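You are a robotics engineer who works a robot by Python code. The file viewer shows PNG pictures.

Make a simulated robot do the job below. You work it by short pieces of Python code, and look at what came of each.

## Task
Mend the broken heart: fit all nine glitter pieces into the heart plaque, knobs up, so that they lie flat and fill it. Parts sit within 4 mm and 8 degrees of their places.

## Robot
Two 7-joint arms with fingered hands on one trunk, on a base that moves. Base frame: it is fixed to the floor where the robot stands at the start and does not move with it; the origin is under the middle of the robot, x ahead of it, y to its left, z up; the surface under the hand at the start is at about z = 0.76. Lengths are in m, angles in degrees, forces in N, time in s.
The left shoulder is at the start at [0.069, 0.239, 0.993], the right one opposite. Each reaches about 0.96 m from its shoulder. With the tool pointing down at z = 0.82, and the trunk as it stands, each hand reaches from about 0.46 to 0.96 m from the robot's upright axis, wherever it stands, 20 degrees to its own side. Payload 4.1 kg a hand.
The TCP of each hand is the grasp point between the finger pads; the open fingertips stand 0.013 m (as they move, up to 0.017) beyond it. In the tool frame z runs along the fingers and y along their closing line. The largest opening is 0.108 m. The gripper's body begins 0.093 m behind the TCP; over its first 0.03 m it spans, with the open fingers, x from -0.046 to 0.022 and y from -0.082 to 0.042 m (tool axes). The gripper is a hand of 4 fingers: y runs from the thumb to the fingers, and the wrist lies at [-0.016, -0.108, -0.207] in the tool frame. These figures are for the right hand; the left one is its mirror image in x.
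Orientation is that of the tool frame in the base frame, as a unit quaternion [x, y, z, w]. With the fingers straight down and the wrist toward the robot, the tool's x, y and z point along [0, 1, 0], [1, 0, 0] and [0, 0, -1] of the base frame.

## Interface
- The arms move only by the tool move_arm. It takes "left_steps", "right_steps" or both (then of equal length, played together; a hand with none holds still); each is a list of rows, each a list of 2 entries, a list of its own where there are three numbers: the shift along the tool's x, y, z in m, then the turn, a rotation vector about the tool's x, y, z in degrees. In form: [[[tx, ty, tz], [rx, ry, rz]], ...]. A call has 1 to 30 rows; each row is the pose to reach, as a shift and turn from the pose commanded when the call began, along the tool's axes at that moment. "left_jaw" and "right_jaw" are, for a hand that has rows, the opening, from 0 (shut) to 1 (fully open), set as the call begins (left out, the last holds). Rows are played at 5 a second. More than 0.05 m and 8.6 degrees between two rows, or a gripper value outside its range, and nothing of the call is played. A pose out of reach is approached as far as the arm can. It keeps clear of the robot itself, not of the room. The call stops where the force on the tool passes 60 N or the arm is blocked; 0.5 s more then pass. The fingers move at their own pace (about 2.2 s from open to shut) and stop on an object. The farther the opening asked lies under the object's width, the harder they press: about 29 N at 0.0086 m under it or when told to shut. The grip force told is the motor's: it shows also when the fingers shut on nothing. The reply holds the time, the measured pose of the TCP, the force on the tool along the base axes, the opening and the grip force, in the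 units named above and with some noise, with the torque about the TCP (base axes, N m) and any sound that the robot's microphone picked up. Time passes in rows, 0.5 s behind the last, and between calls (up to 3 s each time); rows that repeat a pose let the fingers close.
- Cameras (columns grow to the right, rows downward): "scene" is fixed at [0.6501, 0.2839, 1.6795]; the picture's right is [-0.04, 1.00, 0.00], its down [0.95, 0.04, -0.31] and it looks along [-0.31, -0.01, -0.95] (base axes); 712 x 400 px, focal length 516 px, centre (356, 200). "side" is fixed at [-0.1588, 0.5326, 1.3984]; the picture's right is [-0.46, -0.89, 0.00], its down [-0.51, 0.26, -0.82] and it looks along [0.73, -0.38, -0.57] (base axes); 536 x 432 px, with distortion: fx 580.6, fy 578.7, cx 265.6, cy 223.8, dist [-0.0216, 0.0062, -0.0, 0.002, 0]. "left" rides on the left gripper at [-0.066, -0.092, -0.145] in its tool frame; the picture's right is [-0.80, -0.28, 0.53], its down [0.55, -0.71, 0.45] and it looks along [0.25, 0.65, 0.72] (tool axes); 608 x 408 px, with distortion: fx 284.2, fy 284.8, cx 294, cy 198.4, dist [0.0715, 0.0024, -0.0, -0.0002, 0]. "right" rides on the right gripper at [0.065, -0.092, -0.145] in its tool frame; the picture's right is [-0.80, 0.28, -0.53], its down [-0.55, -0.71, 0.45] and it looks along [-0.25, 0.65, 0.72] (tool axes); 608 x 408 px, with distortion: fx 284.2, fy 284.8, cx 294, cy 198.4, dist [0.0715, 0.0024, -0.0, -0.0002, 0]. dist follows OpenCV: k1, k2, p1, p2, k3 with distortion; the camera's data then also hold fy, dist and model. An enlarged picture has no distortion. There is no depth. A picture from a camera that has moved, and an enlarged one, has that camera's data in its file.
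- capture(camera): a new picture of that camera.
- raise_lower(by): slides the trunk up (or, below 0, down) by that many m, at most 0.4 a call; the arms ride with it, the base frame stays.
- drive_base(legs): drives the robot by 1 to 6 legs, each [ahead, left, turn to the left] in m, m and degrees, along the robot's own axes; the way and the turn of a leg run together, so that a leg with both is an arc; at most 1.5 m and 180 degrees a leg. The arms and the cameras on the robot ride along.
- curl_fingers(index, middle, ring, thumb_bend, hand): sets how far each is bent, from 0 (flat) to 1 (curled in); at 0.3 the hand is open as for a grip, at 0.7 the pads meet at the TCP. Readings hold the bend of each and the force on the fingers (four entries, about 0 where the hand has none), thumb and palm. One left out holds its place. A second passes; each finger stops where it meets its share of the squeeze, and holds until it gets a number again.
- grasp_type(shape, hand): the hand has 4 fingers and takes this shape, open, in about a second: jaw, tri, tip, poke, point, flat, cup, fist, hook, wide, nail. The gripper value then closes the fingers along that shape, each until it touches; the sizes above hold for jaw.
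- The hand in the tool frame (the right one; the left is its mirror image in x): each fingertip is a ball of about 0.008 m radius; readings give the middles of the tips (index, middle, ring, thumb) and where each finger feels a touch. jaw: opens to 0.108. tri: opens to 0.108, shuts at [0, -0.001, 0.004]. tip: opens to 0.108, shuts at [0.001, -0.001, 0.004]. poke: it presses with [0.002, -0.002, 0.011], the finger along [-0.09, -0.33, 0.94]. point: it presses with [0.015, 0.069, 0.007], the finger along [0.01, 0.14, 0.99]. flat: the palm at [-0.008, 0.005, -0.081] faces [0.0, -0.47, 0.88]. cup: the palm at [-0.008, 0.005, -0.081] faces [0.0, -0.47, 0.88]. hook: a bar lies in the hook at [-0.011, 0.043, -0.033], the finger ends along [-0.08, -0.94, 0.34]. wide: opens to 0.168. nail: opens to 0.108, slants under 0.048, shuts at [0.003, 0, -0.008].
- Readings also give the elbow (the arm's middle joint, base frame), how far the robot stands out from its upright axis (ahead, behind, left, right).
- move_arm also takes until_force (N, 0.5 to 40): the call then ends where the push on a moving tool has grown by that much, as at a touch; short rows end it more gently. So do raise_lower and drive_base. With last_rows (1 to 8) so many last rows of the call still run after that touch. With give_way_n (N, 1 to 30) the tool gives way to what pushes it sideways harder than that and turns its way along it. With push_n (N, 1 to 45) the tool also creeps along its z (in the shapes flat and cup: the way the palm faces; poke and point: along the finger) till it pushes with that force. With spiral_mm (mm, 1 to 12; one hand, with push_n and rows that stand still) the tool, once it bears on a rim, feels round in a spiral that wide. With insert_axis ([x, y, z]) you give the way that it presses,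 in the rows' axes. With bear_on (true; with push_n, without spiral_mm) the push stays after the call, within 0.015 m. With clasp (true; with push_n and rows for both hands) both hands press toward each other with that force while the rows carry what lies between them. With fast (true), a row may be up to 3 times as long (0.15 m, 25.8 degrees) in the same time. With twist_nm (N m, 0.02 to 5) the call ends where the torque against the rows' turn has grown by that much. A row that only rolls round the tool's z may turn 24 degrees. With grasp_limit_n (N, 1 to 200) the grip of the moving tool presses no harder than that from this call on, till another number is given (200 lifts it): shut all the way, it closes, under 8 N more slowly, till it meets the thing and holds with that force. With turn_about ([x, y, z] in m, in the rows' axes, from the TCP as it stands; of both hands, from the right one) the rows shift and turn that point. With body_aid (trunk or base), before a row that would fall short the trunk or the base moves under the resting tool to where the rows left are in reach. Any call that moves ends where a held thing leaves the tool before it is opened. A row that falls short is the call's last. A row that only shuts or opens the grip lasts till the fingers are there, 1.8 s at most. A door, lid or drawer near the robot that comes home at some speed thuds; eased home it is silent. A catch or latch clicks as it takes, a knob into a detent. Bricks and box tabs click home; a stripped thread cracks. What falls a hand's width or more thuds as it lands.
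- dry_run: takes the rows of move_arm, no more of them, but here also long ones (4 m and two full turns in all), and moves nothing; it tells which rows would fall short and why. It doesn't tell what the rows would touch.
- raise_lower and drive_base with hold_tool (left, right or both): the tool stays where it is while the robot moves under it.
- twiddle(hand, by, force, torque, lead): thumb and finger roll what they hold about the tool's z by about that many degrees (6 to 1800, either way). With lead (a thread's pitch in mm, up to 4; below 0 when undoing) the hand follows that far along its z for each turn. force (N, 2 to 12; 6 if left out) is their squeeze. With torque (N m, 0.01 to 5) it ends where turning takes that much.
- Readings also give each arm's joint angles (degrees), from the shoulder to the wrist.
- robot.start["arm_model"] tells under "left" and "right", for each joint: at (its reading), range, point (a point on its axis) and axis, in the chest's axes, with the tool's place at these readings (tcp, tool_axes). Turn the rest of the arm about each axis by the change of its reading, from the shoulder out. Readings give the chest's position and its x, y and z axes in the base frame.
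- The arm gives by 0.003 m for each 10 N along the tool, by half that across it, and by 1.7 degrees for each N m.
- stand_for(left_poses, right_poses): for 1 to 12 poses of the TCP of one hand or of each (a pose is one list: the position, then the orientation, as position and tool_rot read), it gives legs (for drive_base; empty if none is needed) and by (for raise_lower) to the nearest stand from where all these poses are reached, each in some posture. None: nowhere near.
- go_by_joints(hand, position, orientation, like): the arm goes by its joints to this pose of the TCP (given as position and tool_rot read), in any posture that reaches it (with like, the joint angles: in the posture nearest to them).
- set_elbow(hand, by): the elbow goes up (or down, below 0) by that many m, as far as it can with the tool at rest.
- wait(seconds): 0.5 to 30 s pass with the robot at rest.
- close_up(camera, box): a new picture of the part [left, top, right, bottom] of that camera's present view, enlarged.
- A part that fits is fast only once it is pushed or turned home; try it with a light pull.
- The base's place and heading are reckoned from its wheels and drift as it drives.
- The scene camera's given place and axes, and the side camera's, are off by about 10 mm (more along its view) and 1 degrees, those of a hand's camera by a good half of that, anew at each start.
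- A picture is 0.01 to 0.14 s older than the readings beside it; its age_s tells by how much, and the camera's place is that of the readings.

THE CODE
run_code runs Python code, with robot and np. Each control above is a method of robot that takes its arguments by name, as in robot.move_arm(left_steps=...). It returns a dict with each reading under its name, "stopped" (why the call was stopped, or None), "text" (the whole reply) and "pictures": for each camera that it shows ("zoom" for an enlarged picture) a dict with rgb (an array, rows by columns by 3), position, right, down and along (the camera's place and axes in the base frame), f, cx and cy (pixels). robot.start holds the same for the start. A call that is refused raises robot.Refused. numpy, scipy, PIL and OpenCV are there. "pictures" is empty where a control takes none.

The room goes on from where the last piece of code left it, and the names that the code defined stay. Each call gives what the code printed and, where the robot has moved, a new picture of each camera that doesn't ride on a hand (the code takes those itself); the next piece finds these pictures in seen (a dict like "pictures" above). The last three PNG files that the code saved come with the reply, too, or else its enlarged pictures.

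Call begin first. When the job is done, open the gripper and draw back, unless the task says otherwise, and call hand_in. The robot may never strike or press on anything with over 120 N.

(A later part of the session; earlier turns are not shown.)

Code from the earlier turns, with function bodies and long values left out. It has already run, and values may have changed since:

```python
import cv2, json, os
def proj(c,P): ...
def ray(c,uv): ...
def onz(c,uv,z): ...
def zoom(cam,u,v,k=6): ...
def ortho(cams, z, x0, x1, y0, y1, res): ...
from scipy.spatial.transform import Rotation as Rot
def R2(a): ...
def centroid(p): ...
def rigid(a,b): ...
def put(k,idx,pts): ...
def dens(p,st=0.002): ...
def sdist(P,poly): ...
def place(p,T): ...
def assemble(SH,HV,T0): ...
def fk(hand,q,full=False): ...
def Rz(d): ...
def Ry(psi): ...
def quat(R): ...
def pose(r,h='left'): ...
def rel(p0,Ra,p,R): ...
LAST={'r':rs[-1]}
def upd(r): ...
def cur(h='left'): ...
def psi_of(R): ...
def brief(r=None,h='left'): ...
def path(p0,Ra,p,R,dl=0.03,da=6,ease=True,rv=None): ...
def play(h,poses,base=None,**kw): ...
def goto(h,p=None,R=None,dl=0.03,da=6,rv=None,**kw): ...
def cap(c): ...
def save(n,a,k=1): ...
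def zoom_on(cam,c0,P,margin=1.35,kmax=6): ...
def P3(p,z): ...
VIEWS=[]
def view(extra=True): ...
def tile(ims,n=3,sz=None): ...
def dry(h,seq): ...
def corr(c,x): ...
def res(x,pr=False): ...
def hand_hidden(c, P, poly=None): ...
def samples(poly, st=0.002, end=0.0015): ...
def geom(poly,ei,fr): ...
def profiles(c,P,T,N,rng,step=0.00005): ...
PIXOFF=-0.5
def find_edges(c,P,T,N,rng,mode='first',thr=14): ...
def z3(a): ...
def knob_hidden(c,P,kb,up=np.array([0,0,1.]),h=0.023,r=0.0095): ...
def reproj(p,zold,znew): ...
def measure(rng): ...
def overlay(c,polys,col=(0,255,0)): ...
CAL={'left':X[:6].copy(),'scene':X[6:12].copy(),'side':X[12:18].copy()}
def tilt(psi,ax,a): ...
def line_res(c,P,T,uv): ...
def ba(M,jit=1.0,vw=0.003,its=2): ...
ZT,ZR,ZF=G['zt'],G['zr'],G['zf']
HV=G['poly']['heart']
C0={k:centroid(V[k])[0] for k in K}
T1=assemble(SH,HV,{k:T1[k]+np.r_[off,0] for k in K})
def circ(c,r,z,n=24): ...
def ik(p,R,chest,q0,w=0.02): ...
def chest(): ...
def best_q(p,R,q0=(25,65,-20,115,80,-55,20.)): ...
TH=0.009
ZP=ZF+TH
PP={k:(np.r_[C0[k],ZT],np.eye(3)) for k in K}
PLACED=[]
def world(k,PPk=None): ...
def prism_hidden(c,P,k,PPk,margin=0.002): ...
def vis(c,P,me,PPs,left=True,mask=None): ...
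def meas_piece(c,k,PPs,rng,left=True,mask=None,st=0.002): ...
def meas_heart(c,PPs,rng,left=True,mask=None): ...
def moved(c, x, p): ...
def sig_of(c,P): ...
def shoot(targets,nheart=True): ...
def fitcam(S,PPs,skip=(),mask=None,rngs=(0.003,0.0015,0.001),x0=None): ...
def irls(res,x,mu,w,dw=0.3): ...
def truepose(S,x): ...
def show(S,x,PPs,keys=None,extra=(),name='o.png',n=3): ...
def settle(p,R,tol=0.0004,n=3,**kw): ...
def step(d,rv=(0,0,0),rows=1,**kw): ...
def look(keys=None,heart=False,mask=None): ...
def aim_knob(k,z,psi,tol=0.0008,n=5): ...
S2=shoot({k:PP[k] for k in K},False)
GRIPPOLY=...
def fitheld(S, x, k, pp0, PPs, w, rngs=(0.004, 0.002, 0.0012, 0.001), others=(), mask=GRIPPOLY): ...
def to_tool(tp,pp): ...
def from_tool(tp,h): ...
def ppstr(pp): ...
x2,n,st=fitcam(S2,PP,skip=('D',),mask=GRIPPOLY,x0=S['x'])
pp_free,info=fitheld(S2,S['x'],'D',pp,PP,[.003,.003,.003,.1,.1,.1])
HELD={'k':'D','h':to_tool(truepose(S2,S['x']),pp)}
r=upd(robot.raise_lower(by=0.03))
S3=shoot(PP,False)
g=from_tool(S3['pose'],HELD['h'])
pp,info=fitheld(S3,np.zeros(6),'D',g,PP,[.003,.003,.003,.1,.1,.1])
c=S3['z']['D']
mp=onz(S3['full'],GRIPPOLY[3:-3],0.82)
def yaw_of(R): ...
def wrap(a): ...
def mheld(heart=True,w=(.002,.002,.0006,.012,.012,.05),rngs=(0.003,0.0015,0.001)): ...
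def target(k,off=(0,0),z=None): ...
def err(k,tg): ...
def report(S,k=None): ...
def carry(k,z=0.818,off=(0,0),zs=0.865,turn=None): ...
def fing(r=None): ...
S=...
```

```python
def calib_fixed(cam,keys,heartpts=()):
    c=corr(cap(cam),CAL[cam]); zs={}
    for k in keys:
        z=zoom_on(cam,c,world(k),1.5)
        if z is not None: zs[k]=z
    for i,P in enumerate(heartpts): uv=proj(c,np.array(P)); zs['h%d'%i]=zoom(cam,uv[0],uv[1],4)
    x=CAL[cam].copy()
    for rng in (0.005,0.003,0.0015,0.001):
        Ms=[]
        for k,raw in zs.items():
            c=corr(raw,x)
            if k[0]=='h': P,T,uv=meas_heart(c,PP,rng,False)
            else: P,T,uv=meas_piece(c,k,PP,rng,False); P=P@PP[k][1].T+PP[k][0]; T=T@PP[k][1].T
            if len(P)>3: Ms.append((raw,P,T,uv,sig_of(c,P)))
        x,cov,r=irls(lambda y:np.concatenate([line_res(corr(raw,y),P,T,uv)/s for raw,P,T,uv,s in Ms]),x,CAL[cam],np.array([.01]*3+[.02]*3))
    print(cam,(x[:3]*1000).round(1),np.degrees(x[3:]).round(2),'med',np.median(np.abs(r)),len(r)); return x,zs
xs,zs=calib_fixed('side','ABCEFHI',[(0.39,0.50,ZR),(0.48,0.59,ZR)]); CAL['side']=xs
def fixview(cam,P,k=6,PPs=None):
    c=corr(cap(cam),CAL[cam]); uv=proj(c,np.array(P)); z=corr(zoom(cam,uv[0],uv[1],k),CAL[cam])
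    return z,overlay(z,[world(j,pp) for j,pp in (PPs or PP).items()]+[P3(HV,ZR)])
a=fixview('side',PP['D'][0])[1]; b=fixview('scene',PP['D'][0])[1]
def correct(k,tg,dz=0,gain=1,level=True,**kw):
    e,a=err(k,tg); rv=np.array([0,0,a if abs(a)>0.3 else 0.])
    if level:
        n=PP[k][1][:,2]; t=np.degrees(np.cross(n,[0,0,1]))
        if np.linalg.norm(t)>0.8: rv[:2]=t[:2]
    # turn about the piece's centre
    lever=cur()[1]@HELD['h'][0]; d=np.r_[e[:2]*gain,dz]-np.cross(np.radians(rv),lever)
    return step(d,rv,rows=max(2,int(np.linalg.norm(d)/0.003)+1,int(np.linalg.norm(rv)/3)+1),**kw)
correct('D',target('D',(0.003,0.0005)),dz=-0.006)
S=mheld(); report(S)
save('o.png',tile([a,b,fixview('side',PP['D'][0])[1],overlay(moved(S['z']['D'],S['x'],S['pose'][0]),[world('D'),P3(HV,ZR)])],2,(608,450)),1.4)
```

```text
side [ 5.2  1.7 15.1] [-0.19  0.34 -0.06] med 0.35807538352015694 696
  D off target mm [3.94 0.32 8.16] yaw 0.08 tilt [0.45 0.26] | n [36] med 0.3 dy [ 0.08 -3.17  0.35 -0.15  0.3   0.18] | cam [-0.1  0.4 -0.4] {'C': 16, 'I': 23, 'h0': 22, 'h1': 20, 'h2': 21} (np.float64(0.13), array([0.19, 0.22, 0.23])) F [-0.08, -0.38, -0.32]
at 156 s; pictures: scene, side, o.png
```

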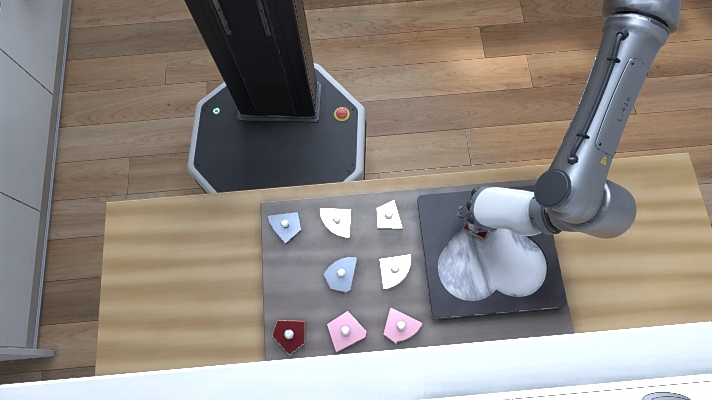

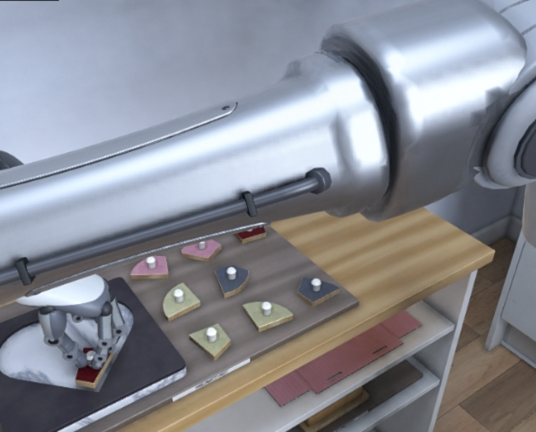

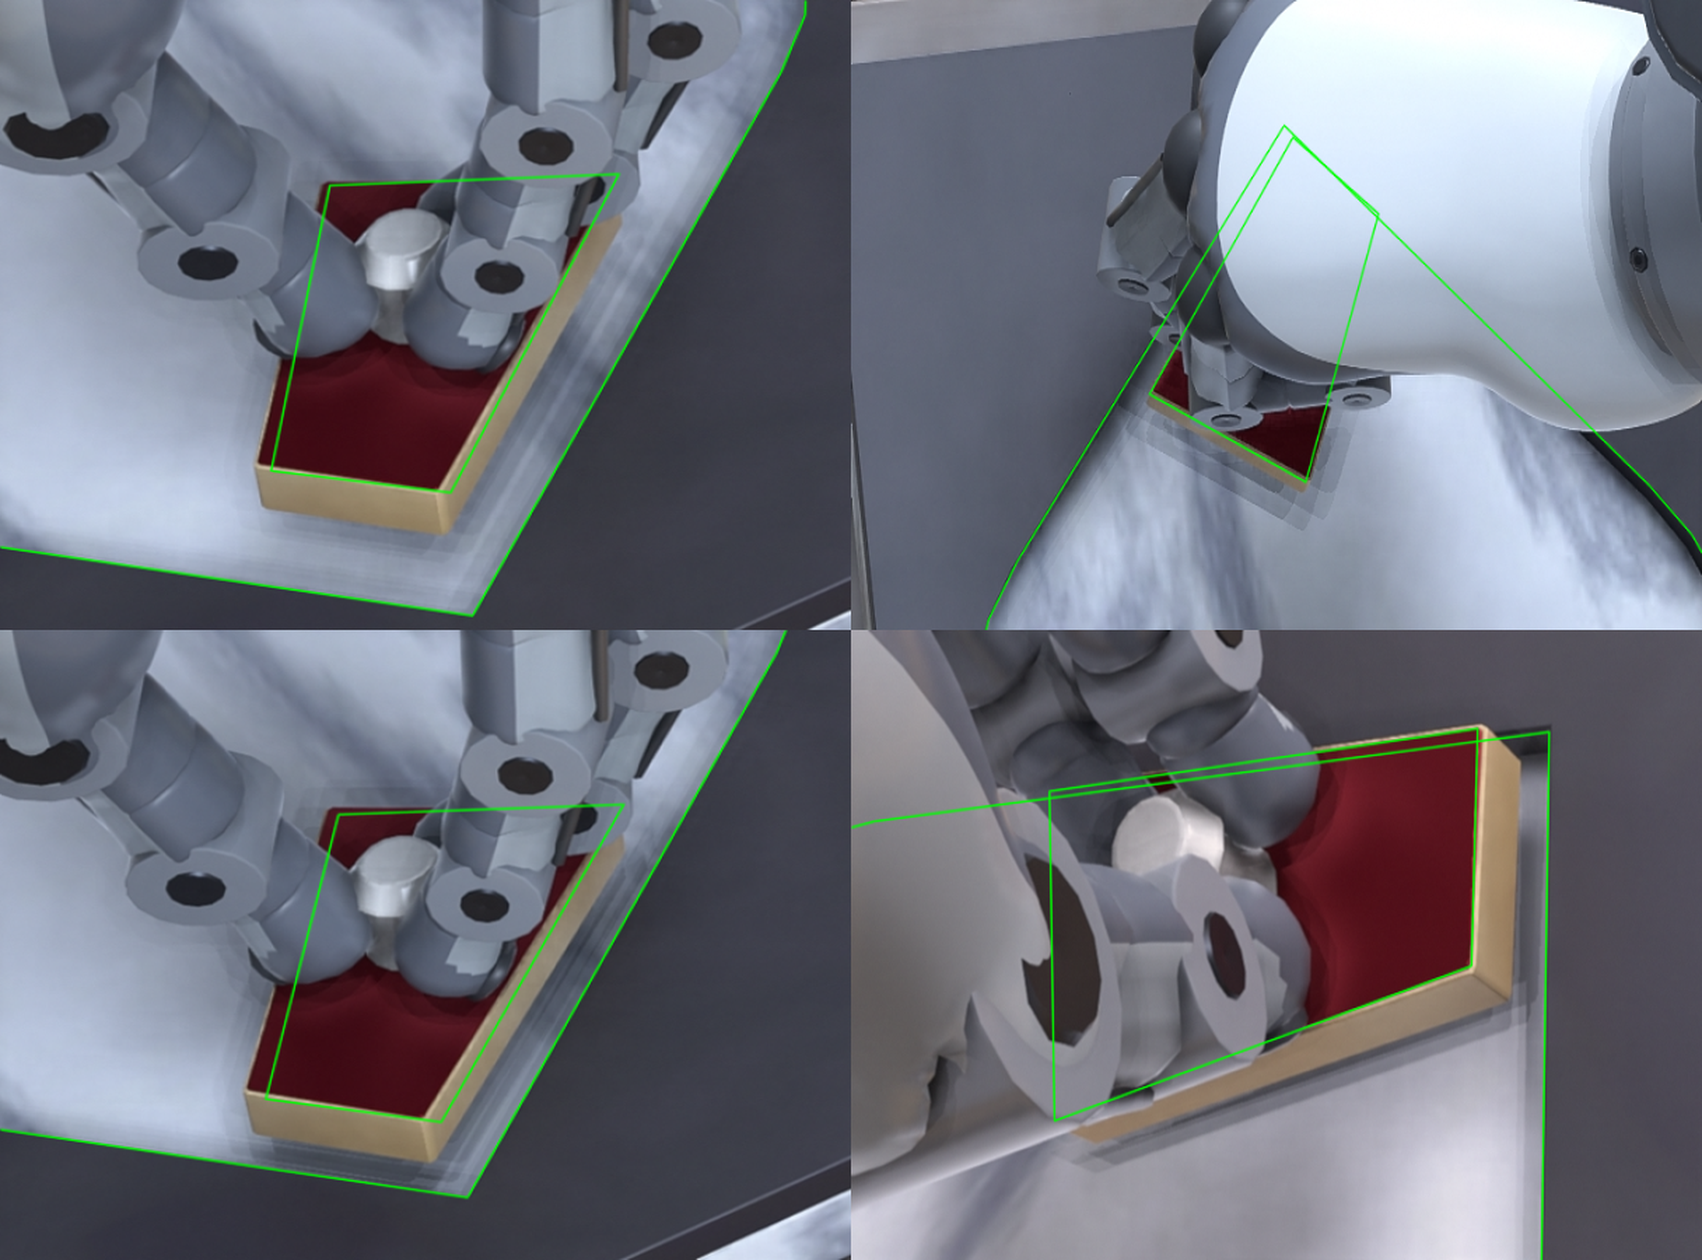

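```python
def colour_sel(kind):
    def sel(c,P,pp):
        # the colour 1.5 mm inside the edge must be the piece's
        d=pp[0]-P; Q=P+d/np.linalg.norm(d,axis=1)[:,None]*0.0018; uv=(proj(c,Q)+PIXOFF).astype(np.float32)
        col=cv2.remap(cv2.GaussianBlur(c['rgb'],(5,5),0),uv[:,:1],uv[:,1:],cv2.INTER_LINEAR)[:,0].astype(float); r,g,b=col.T
        if kind=='red': return (r>1.6*g)&(r>25)
        if kind=='pink': return (r>1.08*g)&(b>1.02*g)
        if kind=='yellow': return ((g>1.06*b)&(g>0.92*r))|(col.min(1)>240)
        return (b>1.2*r)
    return sel
KIND=dict(A='blue',E='blue',B='yellow',C='yellow',F='yellow',D='red',G='red',H='pink',I='pink')
def others(k,cams=('side','scene')):
    o=[]
    for cam in cams:
        z=fixview(cam,PP[k][0])[0]; z['sel']=colour_sel(KIND[k]); o.append(z)
    return o
for i in range(2):
    S=mheld(); report(S); fing()
    O=others('D')
    pp,info=fitheld(S,S['x'],'D',PP['D'],{},[.005]*3+[.1]*3,rngs=(0.003,0.002,0.001,0.001),others=O); print(ppstr(PP['D']));print(ppstr(pp),info)
cs=[moved(S['z']['D'],S['x'],S['pose'][0])]+O
save('o.png',tile([overlay(c,[world('D',pp),P3(HV,ZR)]) for c in cs]+[overlay(moved(S['full'],S['x'],S['pose'][0]),[world('D',pp),P3(HV,ZR)])],2,(608,420)),1.4)
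```

```text
D off target mm [3.96 0.23 8.19] yaw 0.01 tilt [0.45 0.25] | n [36] med 0.12 dy [-0.09 -0.13  0.01  0.01  0.01 -0.07] | cam [-0.1  0.4 -0.5] {'C': 16, 'I': 23, 'h0': 22, 'h1': 20, 'h2': 21} (np.float64(0.14), array([0.19, 0.22, 0.23])) F [0.1, 0.22, 0.04]
   tips [[-9.1, 5.4, 4.0], [10.1, 8.2, 3.5], [-1.1, -13.4, 2.9]] ff [1.3, 4.1, 0.0, 0.0, 4.3, 0.0] touch [[-0.0052, 0.0025, 0.0021], [0.0062, 0.0034, 0.003], None, [0.0007, -0.0078, 0.0015]] gf 5.4 open 0.0048
o [0.405  0.482  0.8048] yaw -99.84 tilt [0.45 0.25]
o [0.4044 0.4838 0.8072] yaw -100.39 tilt [ 0.42 -2.67] {'n': [36, 58, 26], 'med': np.float64(0.5), 'sd_mm': array([0.09, 0.07, 0.12]), 'sd_deg': array([0.48, 0.26, 0.16]), 'y': array([-0.55,  1.78,  2.4 ,  2.92, -0.01, -0.54])}
  D off target mm [3.96 0.2  8.19] yaw -0.06 tilt [0.36 0.14] | n [36] med 0.13 dy [ 0.12 -0.03 -0.06  0.11 -0.09 -0.07] | cam [-0.1  0.4 -0.4] {'C': 16, 'I': 23, 'h0': 22, 'h1': 20, 'h2': 21} (np.float64(0.15), array([0.19, 0.22, 0.23])) F [-0.06, -0.34, -0.06]
   tips [[-9.1, 5.4, 4.0], [10.1, 8.2, 3.5], [-1.1, -13.4, 2.9]] ff [1.3, 4.1, 0.0, 0.0, 4.3, 0.0] touch [[-0.0049, 0.0027, 0.0026], [0.0068, 0.0044, 0.003], None, [-0.0003, -0.0073, 0.001]] gf 5.5 open 0.005
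o [0.405  0.482  0.8048] yaw -99.91 tilt [0.36 0.14]
o [0.4044 0.4839 0.8073] yaw -100.38 tilt [ 0.32 -3.13] {'n': [36, 58, 26], 'med': np.float64(0.53), 'sd_mm': array([0.09, 0.07, 0.12]), 'sd_deg': array([0.48, 0.26, 0.16]), 'y': array([-0.57,  1.89,  2.45,  3.27, -0.03, -0.46])}
at 157 s; pictures: scene, side, o.png
```

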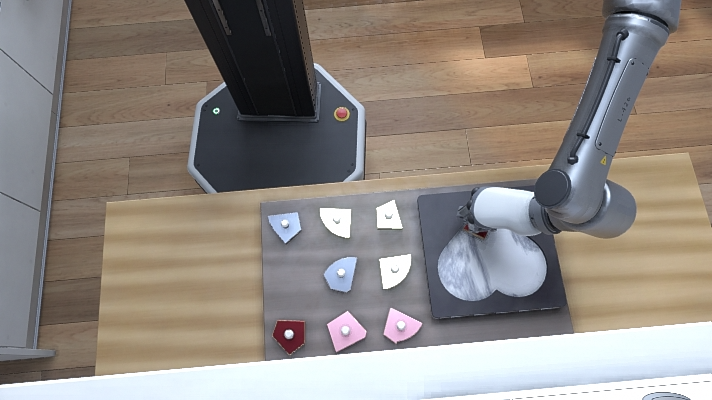

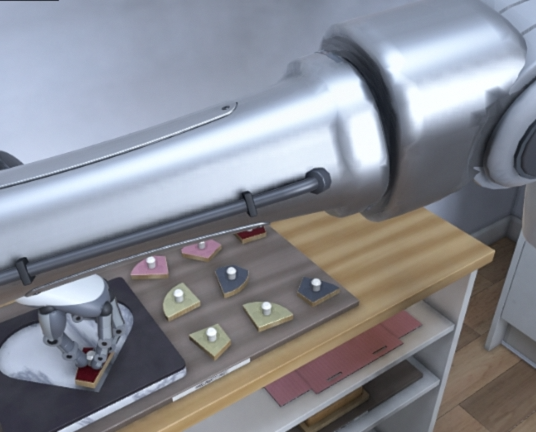

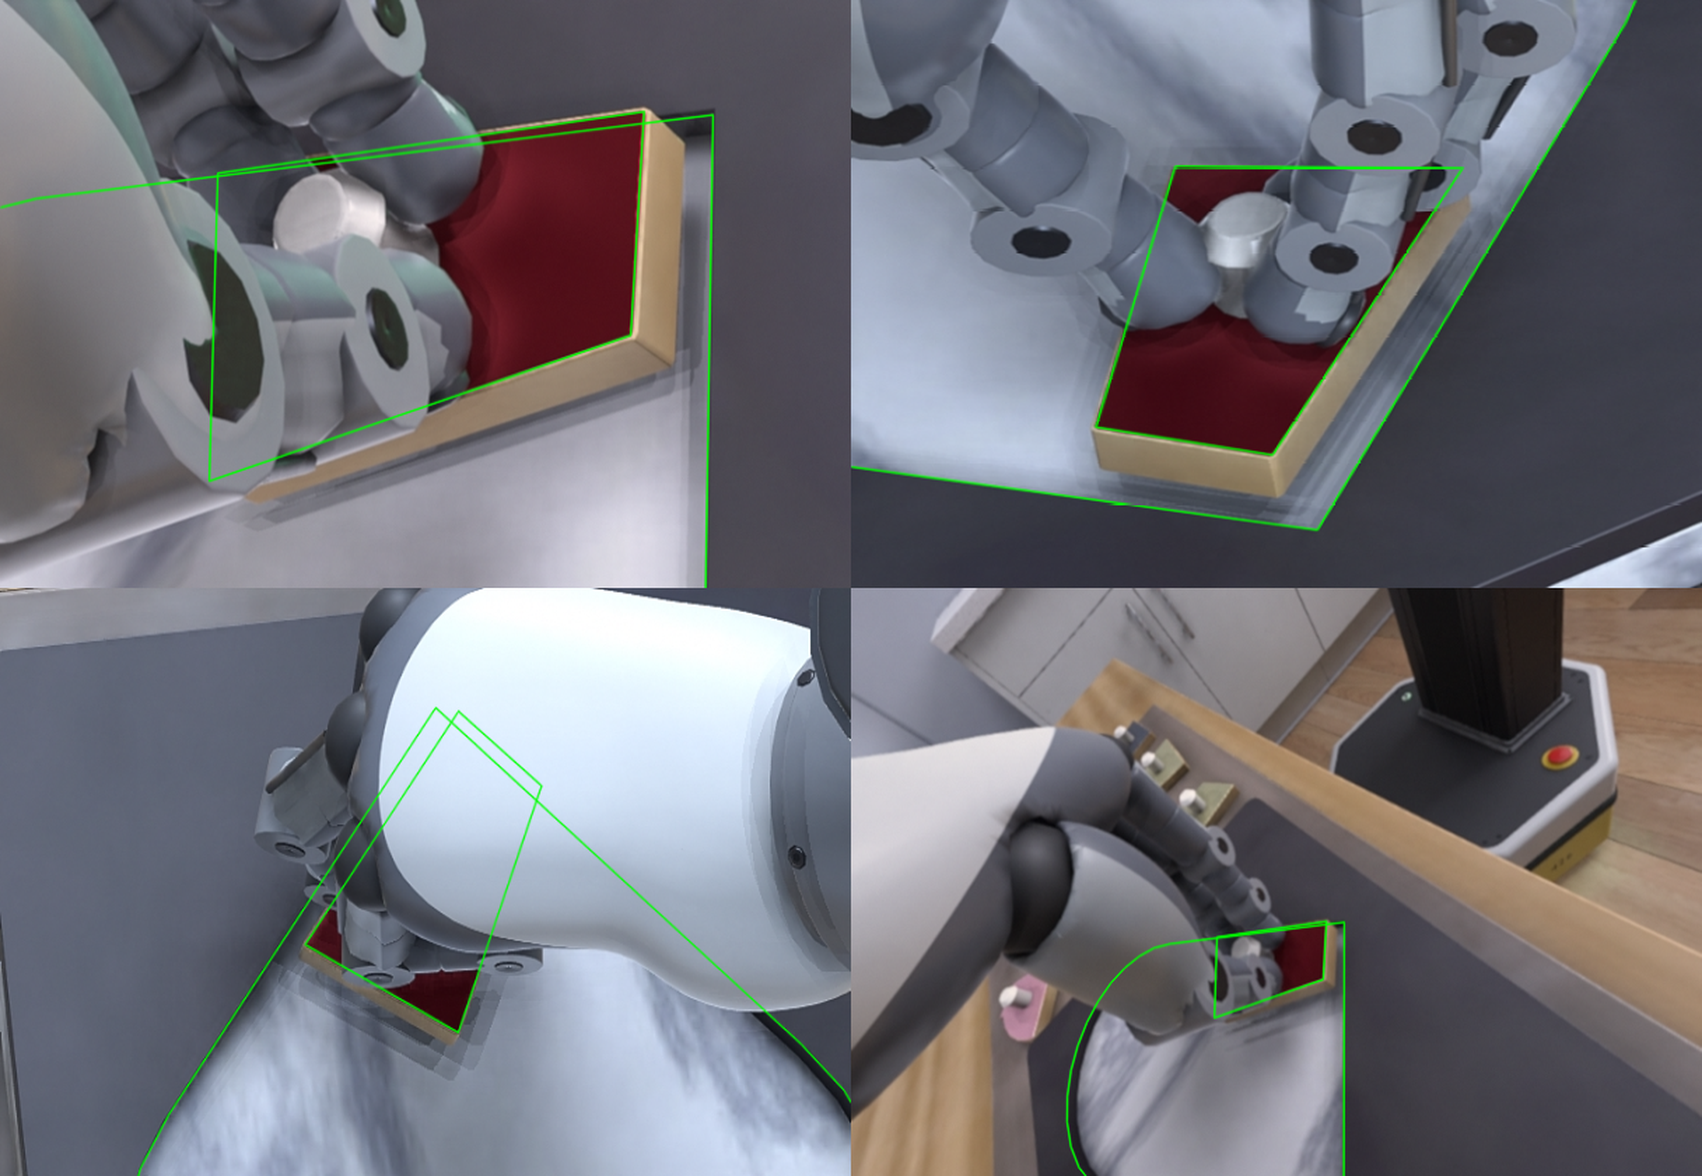

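```python
for nm,SS in [('S2',S2),('S3',S3),('S',S)]+[(str(i),VIEWS[i]) for i in (0,3,7,12)]:
    p,R=SS['pose']; c=SS['full']; print(nm,(R.T@(c['position']-p)*1000).round(2),(R.T@c['along']).round(4))
def canon(c,ref):
    # redraw zoom c in the pixel grid of zoom ref (same camera)
    H,W=ref['rgb'].shape[:2]; u,v=np.meshgrid(np.arange(W),np.arange(H)); s=c['f']/ref['f']
    return cv2.remap(c['rgb'],((u-ref['cx'])*s+c['cx']).astype(np.float32),((v-ref['cy'])*s+c['cy']).astype(np.float32),cv2.INTER_LINEAR)
ref=S2['z']['D']; a,b,c_=[canon(x['z']['D'],ref) for x in (S2,S3,S)]
g=lambda i:cv2.equalizeHist(cv2.cvtColor(i,cv2.COLOR_RGB2GRAY))
save('o.png',tile([np.dstack([g(a),g(b),g(b)]),np.dstack([g(a),g(c_),g(c_)]),np.dstack([g(S2['full']['rgb']),g(S3['full']['rgb']),g(S3['full']['rgb'])]),np.dstack([g(S2['full']['rgb']),g(S['full']['rgb']),g(S['full']['rgb'])])],2,(608,408)),1.4)
```

```text
S2 [ -66.26  -91.49 -137.18] [0.246  0.6524 0.7168]
S3 [ -68.66  -91.11 -137.9 ] [0.2473 0.6514 0.7173]
S [ -64.08  -88.96 -138.49] [0.248  0.651  0.7174]
0 [ -67.31  -90.81 -144.25] [0.25   0.6498 0.7177]
3 [ -67.3   -93.01 -144.24] [0.2473 0.6487 0.7197]
7 [ -63.4  -90.8 -144.1] [0.2496 0.6493 0.7184]
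12 [ -67.01  -88.27 -145.42] [0.2502 0.6502 0.7175]
at 157 s; pictures: o.png
```

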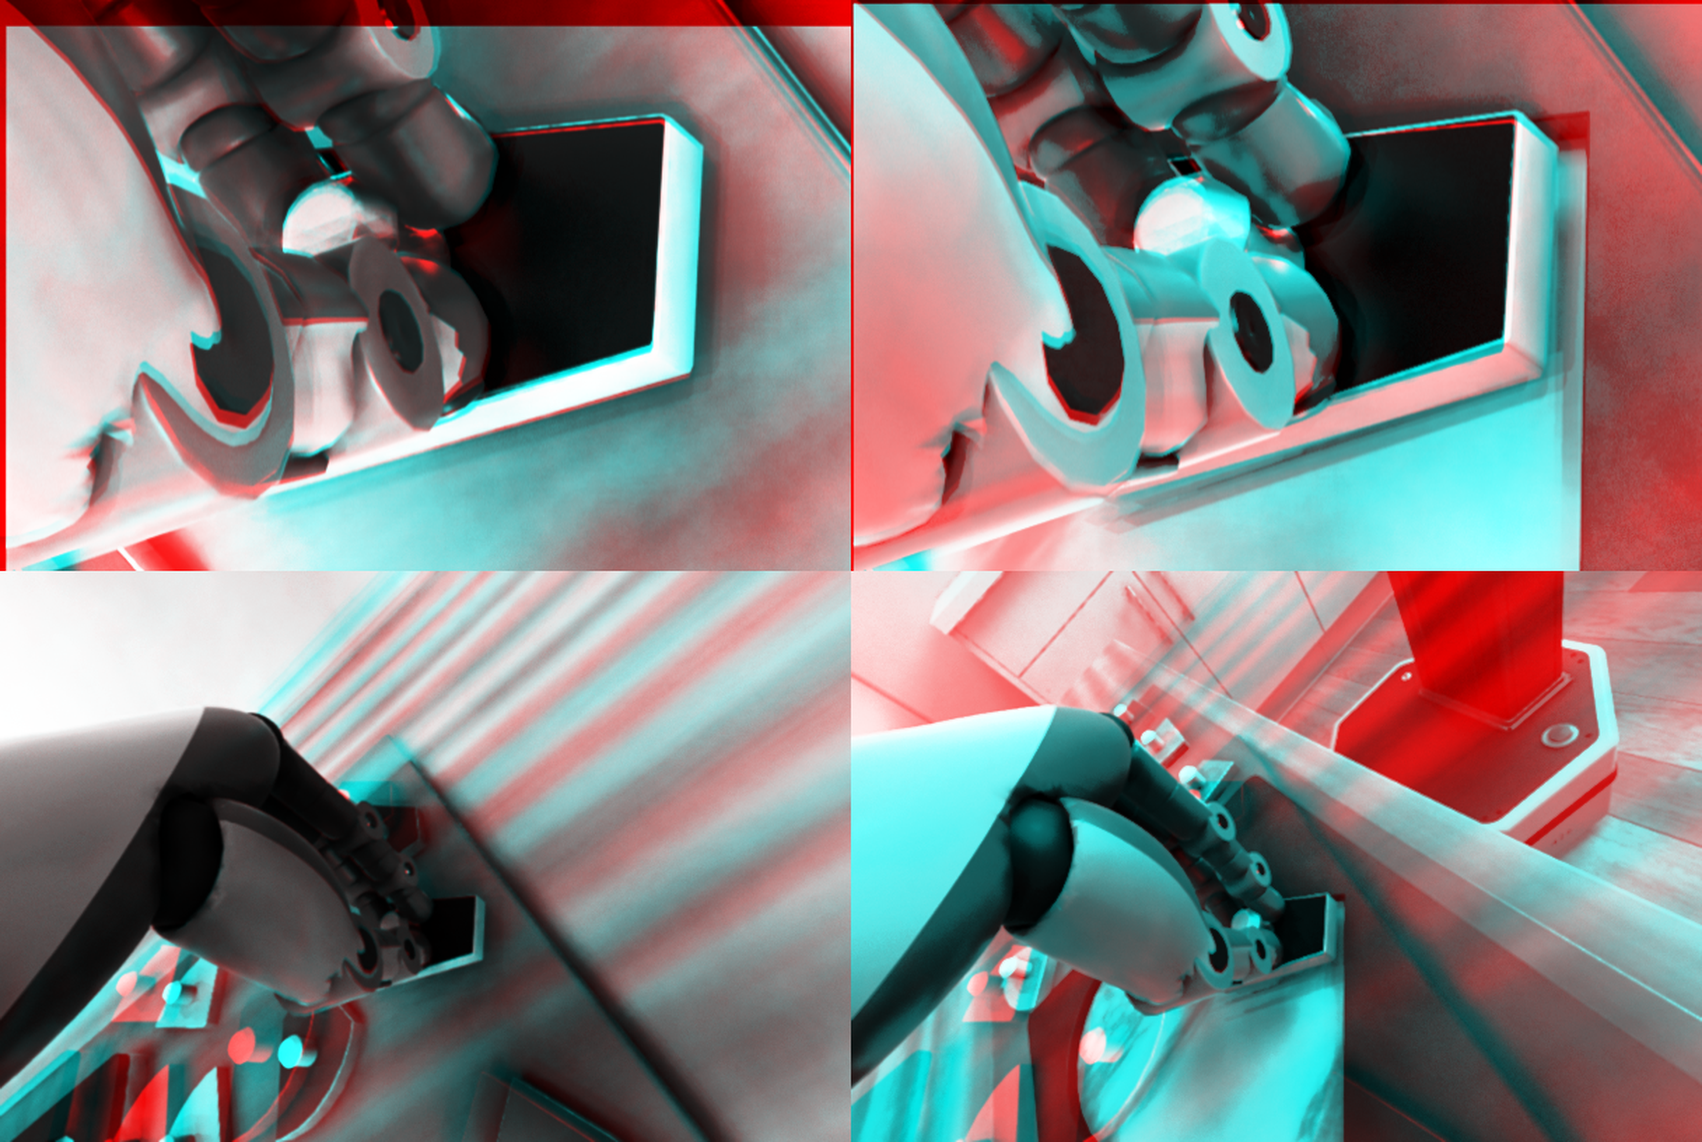

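```python
def camR(c):
    Rc=np.stack([c['right'],c['down'],c['along']],1); U,_,Vt=np.linalg.svd(Rc); return U@Vt
ms=[]; Rs=[]
for v in VIEWS:
    p,R=v['pose']; c=corr(v['full'],CAL['left']); ms.append(R.T@(c['position']-p)); Rs.append(R.T@camR(c))
MP=np.mean(ms,0); MR=Rot.from_matrix(np.array(Rs)).mean().as_matrix(); print(MP*1000,np.std(ms,0)*1000,np.degrees(np.std([Rot.from_matrix(r@MR.T).as_rotvec() for r in Rs],0)))
def toolpose(c): R=camR(c)@MR.T; return c['position']-R@MP,R
_shoot=shoot
def shoot(targets,nheart=True):
    r=upd(robot.wait(seconds=0.5)); c=corr(cap('left'),CAL['left']); S={'r':r,'pose':toolpose(c),'full':c,'z':{}}
    if HELD.get('k') in targets: targets[HELD['k']]=from_tool(S['pose'],HELD['h'])
    for k,pp in targets.items():
        Pw=world(k,pp)
        if ((Pw-c['position'])@c['along']).min()<0.05 or np.linalg.norm(pp[0]-c['position'])>0.40: continue
        if hand_hidden(c,Pw).all() and k!=HELD.get('k'): continue
        z=zoom_on('left',c,Pw,1.4)
        if z is not None: S['z'][k]=corr(z,CAL['left'])
    if nheart:
        ei,fr=samples(HV,0.003); p,_,_=geom(HV,ei,fr); P=P3(p,ZR); uv=proj(c,P)
        ok=(((P-c['position'])@c['along'])>0.05)&(uv[:,0]>3)&(uv[:,0]<605)&(uv[:,1]>3)&(uv[:,1]<405)&vis(c,P,None,targets)
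        for j in PLACED: ok&=sdist(p,world(j)[:,:2])>0.005
        i=0
        while ok.sum()>6 and i<5:
            cand=np.where(ok)[0]; cnt=[((np.abs(uv[ok]-uv[j])<(85,55)).all(1)).sum() for j in cand]; j=cand[np.argmax(cnt)]
            grp=ok&(np.abs(uv-uv[j])<(85,55)).all(1); m=(uv[grp].min(0)+uv[grp].max(0))/2
            S['z']['h%d'%i]=corr(zoom('left',m[0],m[1],3),CAL['left']); ok&=~grp; i+=1
    S['dz']=max([np.linalg.norm(z['position']-c['position']) for z in S['z'].values()]+[0])
    return S
# in-hand pose at the pick, again
S2['pose']=toolpose(S2['full']); P0=dict(PP); P0['D']=(np.r_[C0['D'],ZT],np.eye(3))
x2,n,st=fitcam(S2,P0,skip=('D',),mask=GRIPPOLY)
pp,info=fitheld(S2,x2,'D',P0['D'],P0,[.003,.003,.0001,.002,.002,.1]); HELD['h']=to_tool(truepose(S2,x2),pp); print(ppstr(pp),HELD['h'][0]*1000)
for i in range(2):
    S=mheld(w=(.002,.002,.0003,.02,.02,.05)); report(S); print(HELD['h'][0]*1000,S['dz'])
O=others('D')
pp,info=fitheld(S,S['x'],'D',PP['D'],{},[.005]*3+[.1]*3,rngs=(0.003,0.002,0.001,0.001),others=O); print(ppstr(PP['D']));print(ppstr(pp),info)
cs=[moved(S['z']['D'],S['x'],S['pose'][0])]+O
save('o.png',tile([overlay(c,[world('D'),P3(HV,ZR)]) for c in cs],3,(608,420)),1)
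```

```text
[ -66.05735105  -91.59987525 -137.45858608] [1.38695443 1.44477144 0.8082071 ] [0.06776108 0.05156806 0.08575078]
o [0.5125 0.1466 0.7832] yaw -0.41 tilt [-0.01  0.  ] [ 1.55335198  0.17699501 11.66736657]
  D off target mm [3.81 1.02 9.65] yaw -0.37 tilt [0.12 0.54] | n [36] med 0.29 dy [-0.07 -0.18 -0.06  0.61 -0.87  1.6 ] | cam [-0.1  0.4 -0.4] {'C': 16, 'I': 23, 'h0': 22, 'h1': 20, 'h2': 21} (np.float64(0.15), array([0.19, 0.22, 0.23])) F [-0.09, -0.09, 0.02]
[ 1.52018524  0.36675131 11.72913732] 0.0
  D off target mm [3.85 0.96 9.62] yaw 0.16 tilt [-0.36  0.15] | n [36] med 0.19 dy [ 0.05 -0.04 -0.03  0.39 -0.48  0.53] | cam [-0.1  0.4 -0.4] {'C': 16, 'I': 23, 'h0': 22, 'h1': 20, 'h2': 21} (np.float64(0.15), array([0.19, 0.22, 0.23])) F [0.14, 0.2, -0.31]
[ 1.57432047  0.40127387 11.76041992] 0.0
o [0.4049 0.4828 0.8062] yaw -99.69 tilt [-0.36  0.15]
o [0.4044 0.4838 0.8072] yaw -100.39 tilt [ 0.4 -2.7] {'n': [36, 58, 26], 'med': np.float64(0.51), 'sd_mm': array([0.09, 0.07, 0.11]), 'sd_deg': array([0.48, 0.26, 0.16]), 'y': array([-0.42,  1.01,  0.94,  2.86,  0.77, -0.67])}
at 158 s; pictures: scene, side, o.png
```

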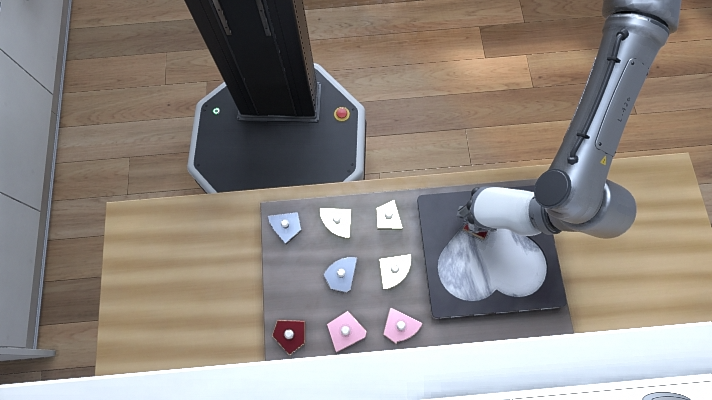

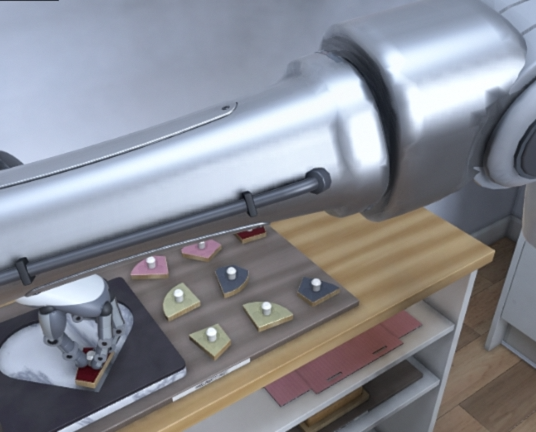

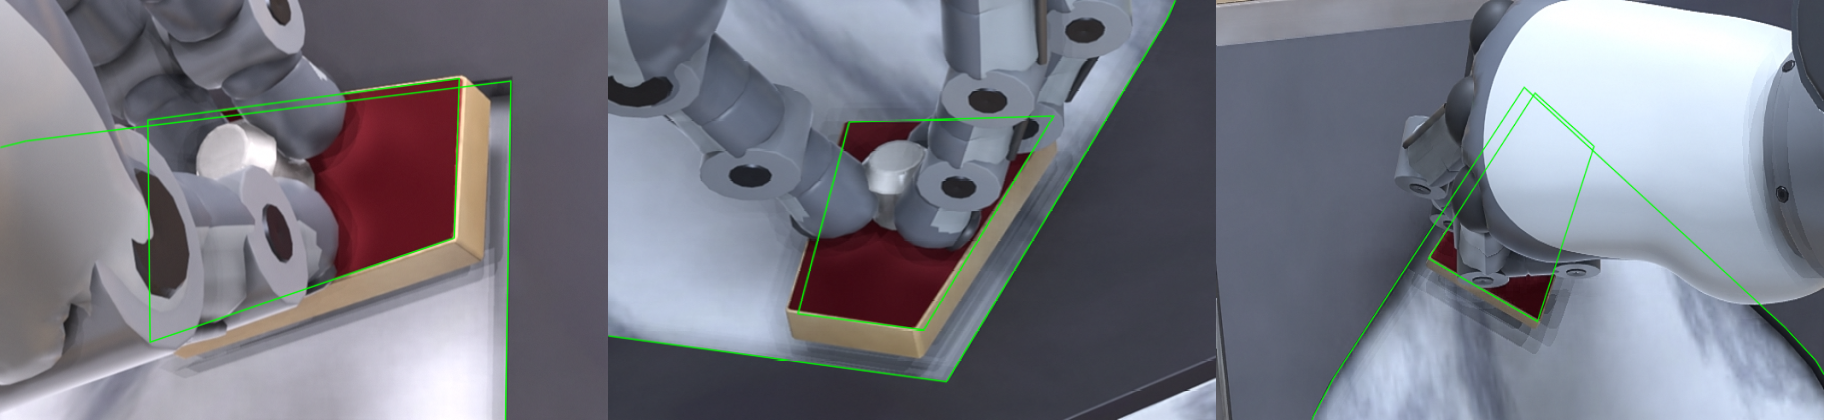

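```python
def descend(dz,f=2.5,rowlen=0.001):
    n=max(2,int(np.ceil(dz/rowlen))); r=step((0,0,-dz),rows=min(n,30),until_force=f)
    print('  descend:',r['stopped'] and r['stopped'][:24],'F',r['left_force']); return r
descend(0.012)
S=mheld(w=(.002,.002,.0006,.02,.02,.05)); report(S); print(HELD['h'][0]*1000); fing()
O=others('D')
pp,info=fitheld(S,S['x'],'D',PP['D'],{},[.005]*3+[.1]*3,rngs=(0.003,0.002,0.001,0.001),others=O); print(ppstr(PP['D']));print(ppstr(pp),info)
cs=[moved(S['z']['D'],S['x'],S['pose'][0])]+O
save('o.png',tile([overlay(c,[world('D'),P3(HV,ZR)]) for c in cs],3,(608,420)),1)
```

```text
descend: stopped in row 12 (left  F [0.1, -0.2, 0.5]
  D off target mm [ 3.13  1.15 -0.83] yaw -0.15 tilt [-0.02  0.99] | n [36] med 0.35 dy [-0.11  0.44  0.09 -0.77  0.35 -0.31] | cam [ 0.3 -0.6  0.6] {'B': 25, 'C': 16, 'I': 25, 'h0': 11, 'h1': 19, 'h2': 18} (np.float64(0.16), array([0.17, 0.2 , 0.2 ])) F [0.34, -0.23, 0.53]
[ 1.38034687e+00 -8.67200390e-03  1.16612722e+01]
   tips [[-9.1, 5.4, 4.0], [8.8, 8.0, 4.3], [-1.1, -13.4, 2.9]] ff [2.7, 5.9, 0.0, 0.0, 5.9, 0.1] touch [[-0.0041, 0.0033, 0.0029], [0.0066, 0.0035, 0.0044], None, [0.0006, -0.0076, 0.0015]] gf 6.5 open 0.0041
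o [0.4042 0.483  0.7958] yaw -100.00 tilt [-0.02  0.99]
o [0.4038 0.4835 0.7967] yaw -100.82 tilt [-0.06  0.02] {'n': [36, 55, 26], 'med': np.float64(0.54), 'sd_mm': array([0.09, 0.07, 0.12]), 'sd_deg': array([0.51, 0.26, 0.16]), 'y': array([-0.3 ,  0.5 ,  0.91,  0.97, -0.04, -0.82])}
at 161 s; pictures: scene, side, o.png
```

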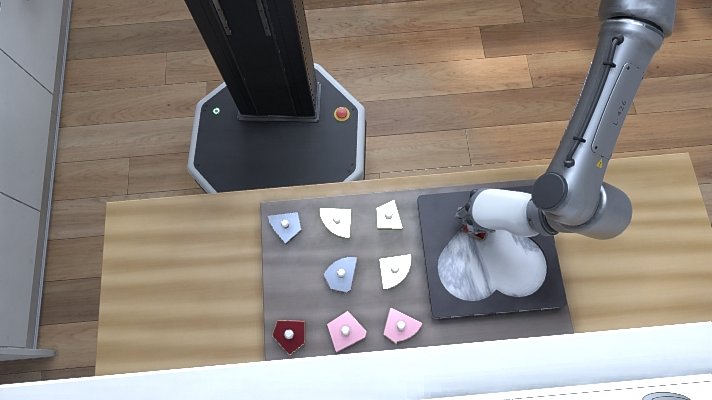

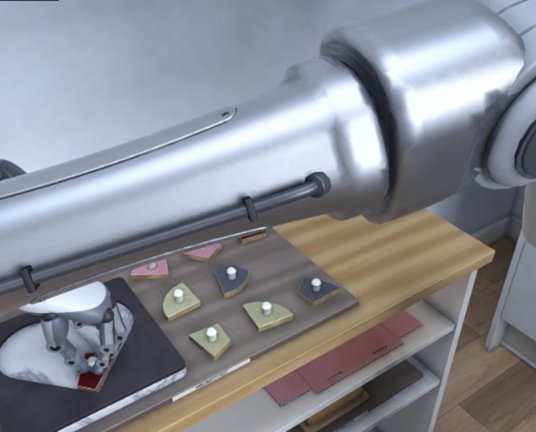

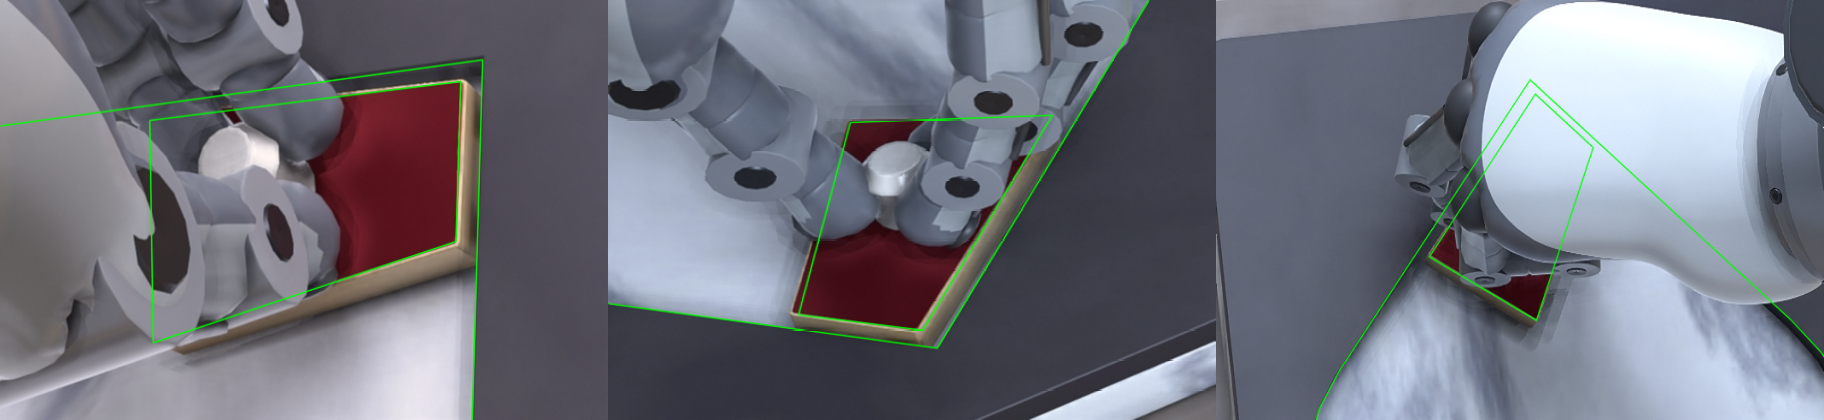

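```python
def mheld(heart=True,w=(.002,.002,.001,.03,.03,.05),cams=('side','scene'),floor=False):
    k=HELD['k']; S=shoot(PP,heart); g=from_tool(S['pose'],HELD['h'])
    x,n,st=fitcam(S,PP,skip=(k,),mask=GRIPPOLY); S['x']=x; S['true']=truepose(S,x); g=from_tool(S['true'],HELD['h']); PP[k]=g
    if floor: g=(np.r_[g[0][:2],ZP],Rz(yaw_of(g[1]))); w=(.002,.002,.0002,.004,.004,.05)
    S['O']=others(k,cams)
    pp,info=fitheld(S,x,k,g,{j:PP[j] for j in PLACED},w,(0.0025,0.0015,0.001,0.001),others=S['O'])
    PP[k]=pp; HELD['h']=to_tool(S['true'],pp); S['info']=info; S['n']=n; S['st']=st
    return S
def report(S,k=None):
    k=k or HELD['k']; e,a=err(k,target(k)); i=S['info']
    print('  %s off mm'%k,(-e*1000).round(2),'yaw %.2f'%-a,'tilt',np.degrees(PP[k][1][:2,2]).round(1),'| n',i['n'],'med',i['med'],'sd',i['sd_mm'],'dy',i['y'].round(1),'| cam',(S['x'][:3]*1000).round(1),sum(S['n'].values()),None if S['st'] is None else (float(S['st'][0].round(2)),(S['st'][1][:3]*1000).round(2)),'F',S['r']['left_mean force'],'gf',S['r']['left_gripper_force'])
def show3(S,name='o.png'):
    k=HELD['k']; cs=[moved(S['z'][k],S['x'],S['pose'][0])]+S['O']+[moved(S['full'],S['x'],S['pose'][0])]
    save(name,tile([overlay(c,[world(j) for j in [k]+PLACED]+[P3(HV,ZR)]) for c in cs],2,(608,420)),1.15)
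S=mheld(); report(S)
for i in range(3):
    e,a=err('D',target('D'))
    if np.linalg.norm(e[:2])<0.0004 and abs(a)<0.6: break
    r=correct('D',target('D'),level=False,until_force=3); print(r['stopped']); S=mheld(); report(S)
show3(S)
```

```text
D off mm [2.8  1.65 0.15] yaw -0.97 tilt [-0.1 -0. ] | n [36, 55, 26] med 0.57 sd [0.09 0.07 0.12] dy [-0.3  0.5  0.9  1.  -0.  -0.8] | cam [ 0.3 -0.7  0.7] 114 (0.15, array([0.17, 0.2 , 0.21])) F [0.03, -0.28, 0.95] gf 6.7
None
  D off mm [0.45 0.13 0.04] yaw 0.16 tilt [-0.1  0. ] | n [36, 53, 26] med 0.49 sd [0.09 0.07 0.12] dy [-0.  -0.1 -0.1  0.1 -0.1  0.4] | cam [-1.1 -1.2 -0.4] 110 (0.17, array([0.18, 0.21, 0.21])) F [0.28, 0.02, 0.98] gf 6.1
None
  D off mm [0.51 0.15 0.27] yaw 0.01 tilt [-0.1 -0.4] | n [36, 53, 26] med 0.5 sd [0.09 0.07 0.12] dy [ 0.   0.2  0.2  0.5 -0.1 -0.1] | cam [-1.1 -1.2 -0.5] 110 (0.16, array([0.18, 0.21, 0.21])) F [0.12, -0.09, 0.46] gf 6.6
None
  D off mm [-0.33 -0.17  0.1 ] yaw 0.29 tilt [-0.2 -0.1] | n [36, 54, 25] med 0.56 sd [0.09 0.07 0.12] dy [ 0.2 -0.2  0.1 -0.3 -0.1  0.3] | cam [-1.4 -0.7  0.7] 112 (0.15, array([0.18, 0.21, 0.21])) F [0.71, -0.24, 0.52] gf 7.6
at 166 s; pictures: scene, side, o.png
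```

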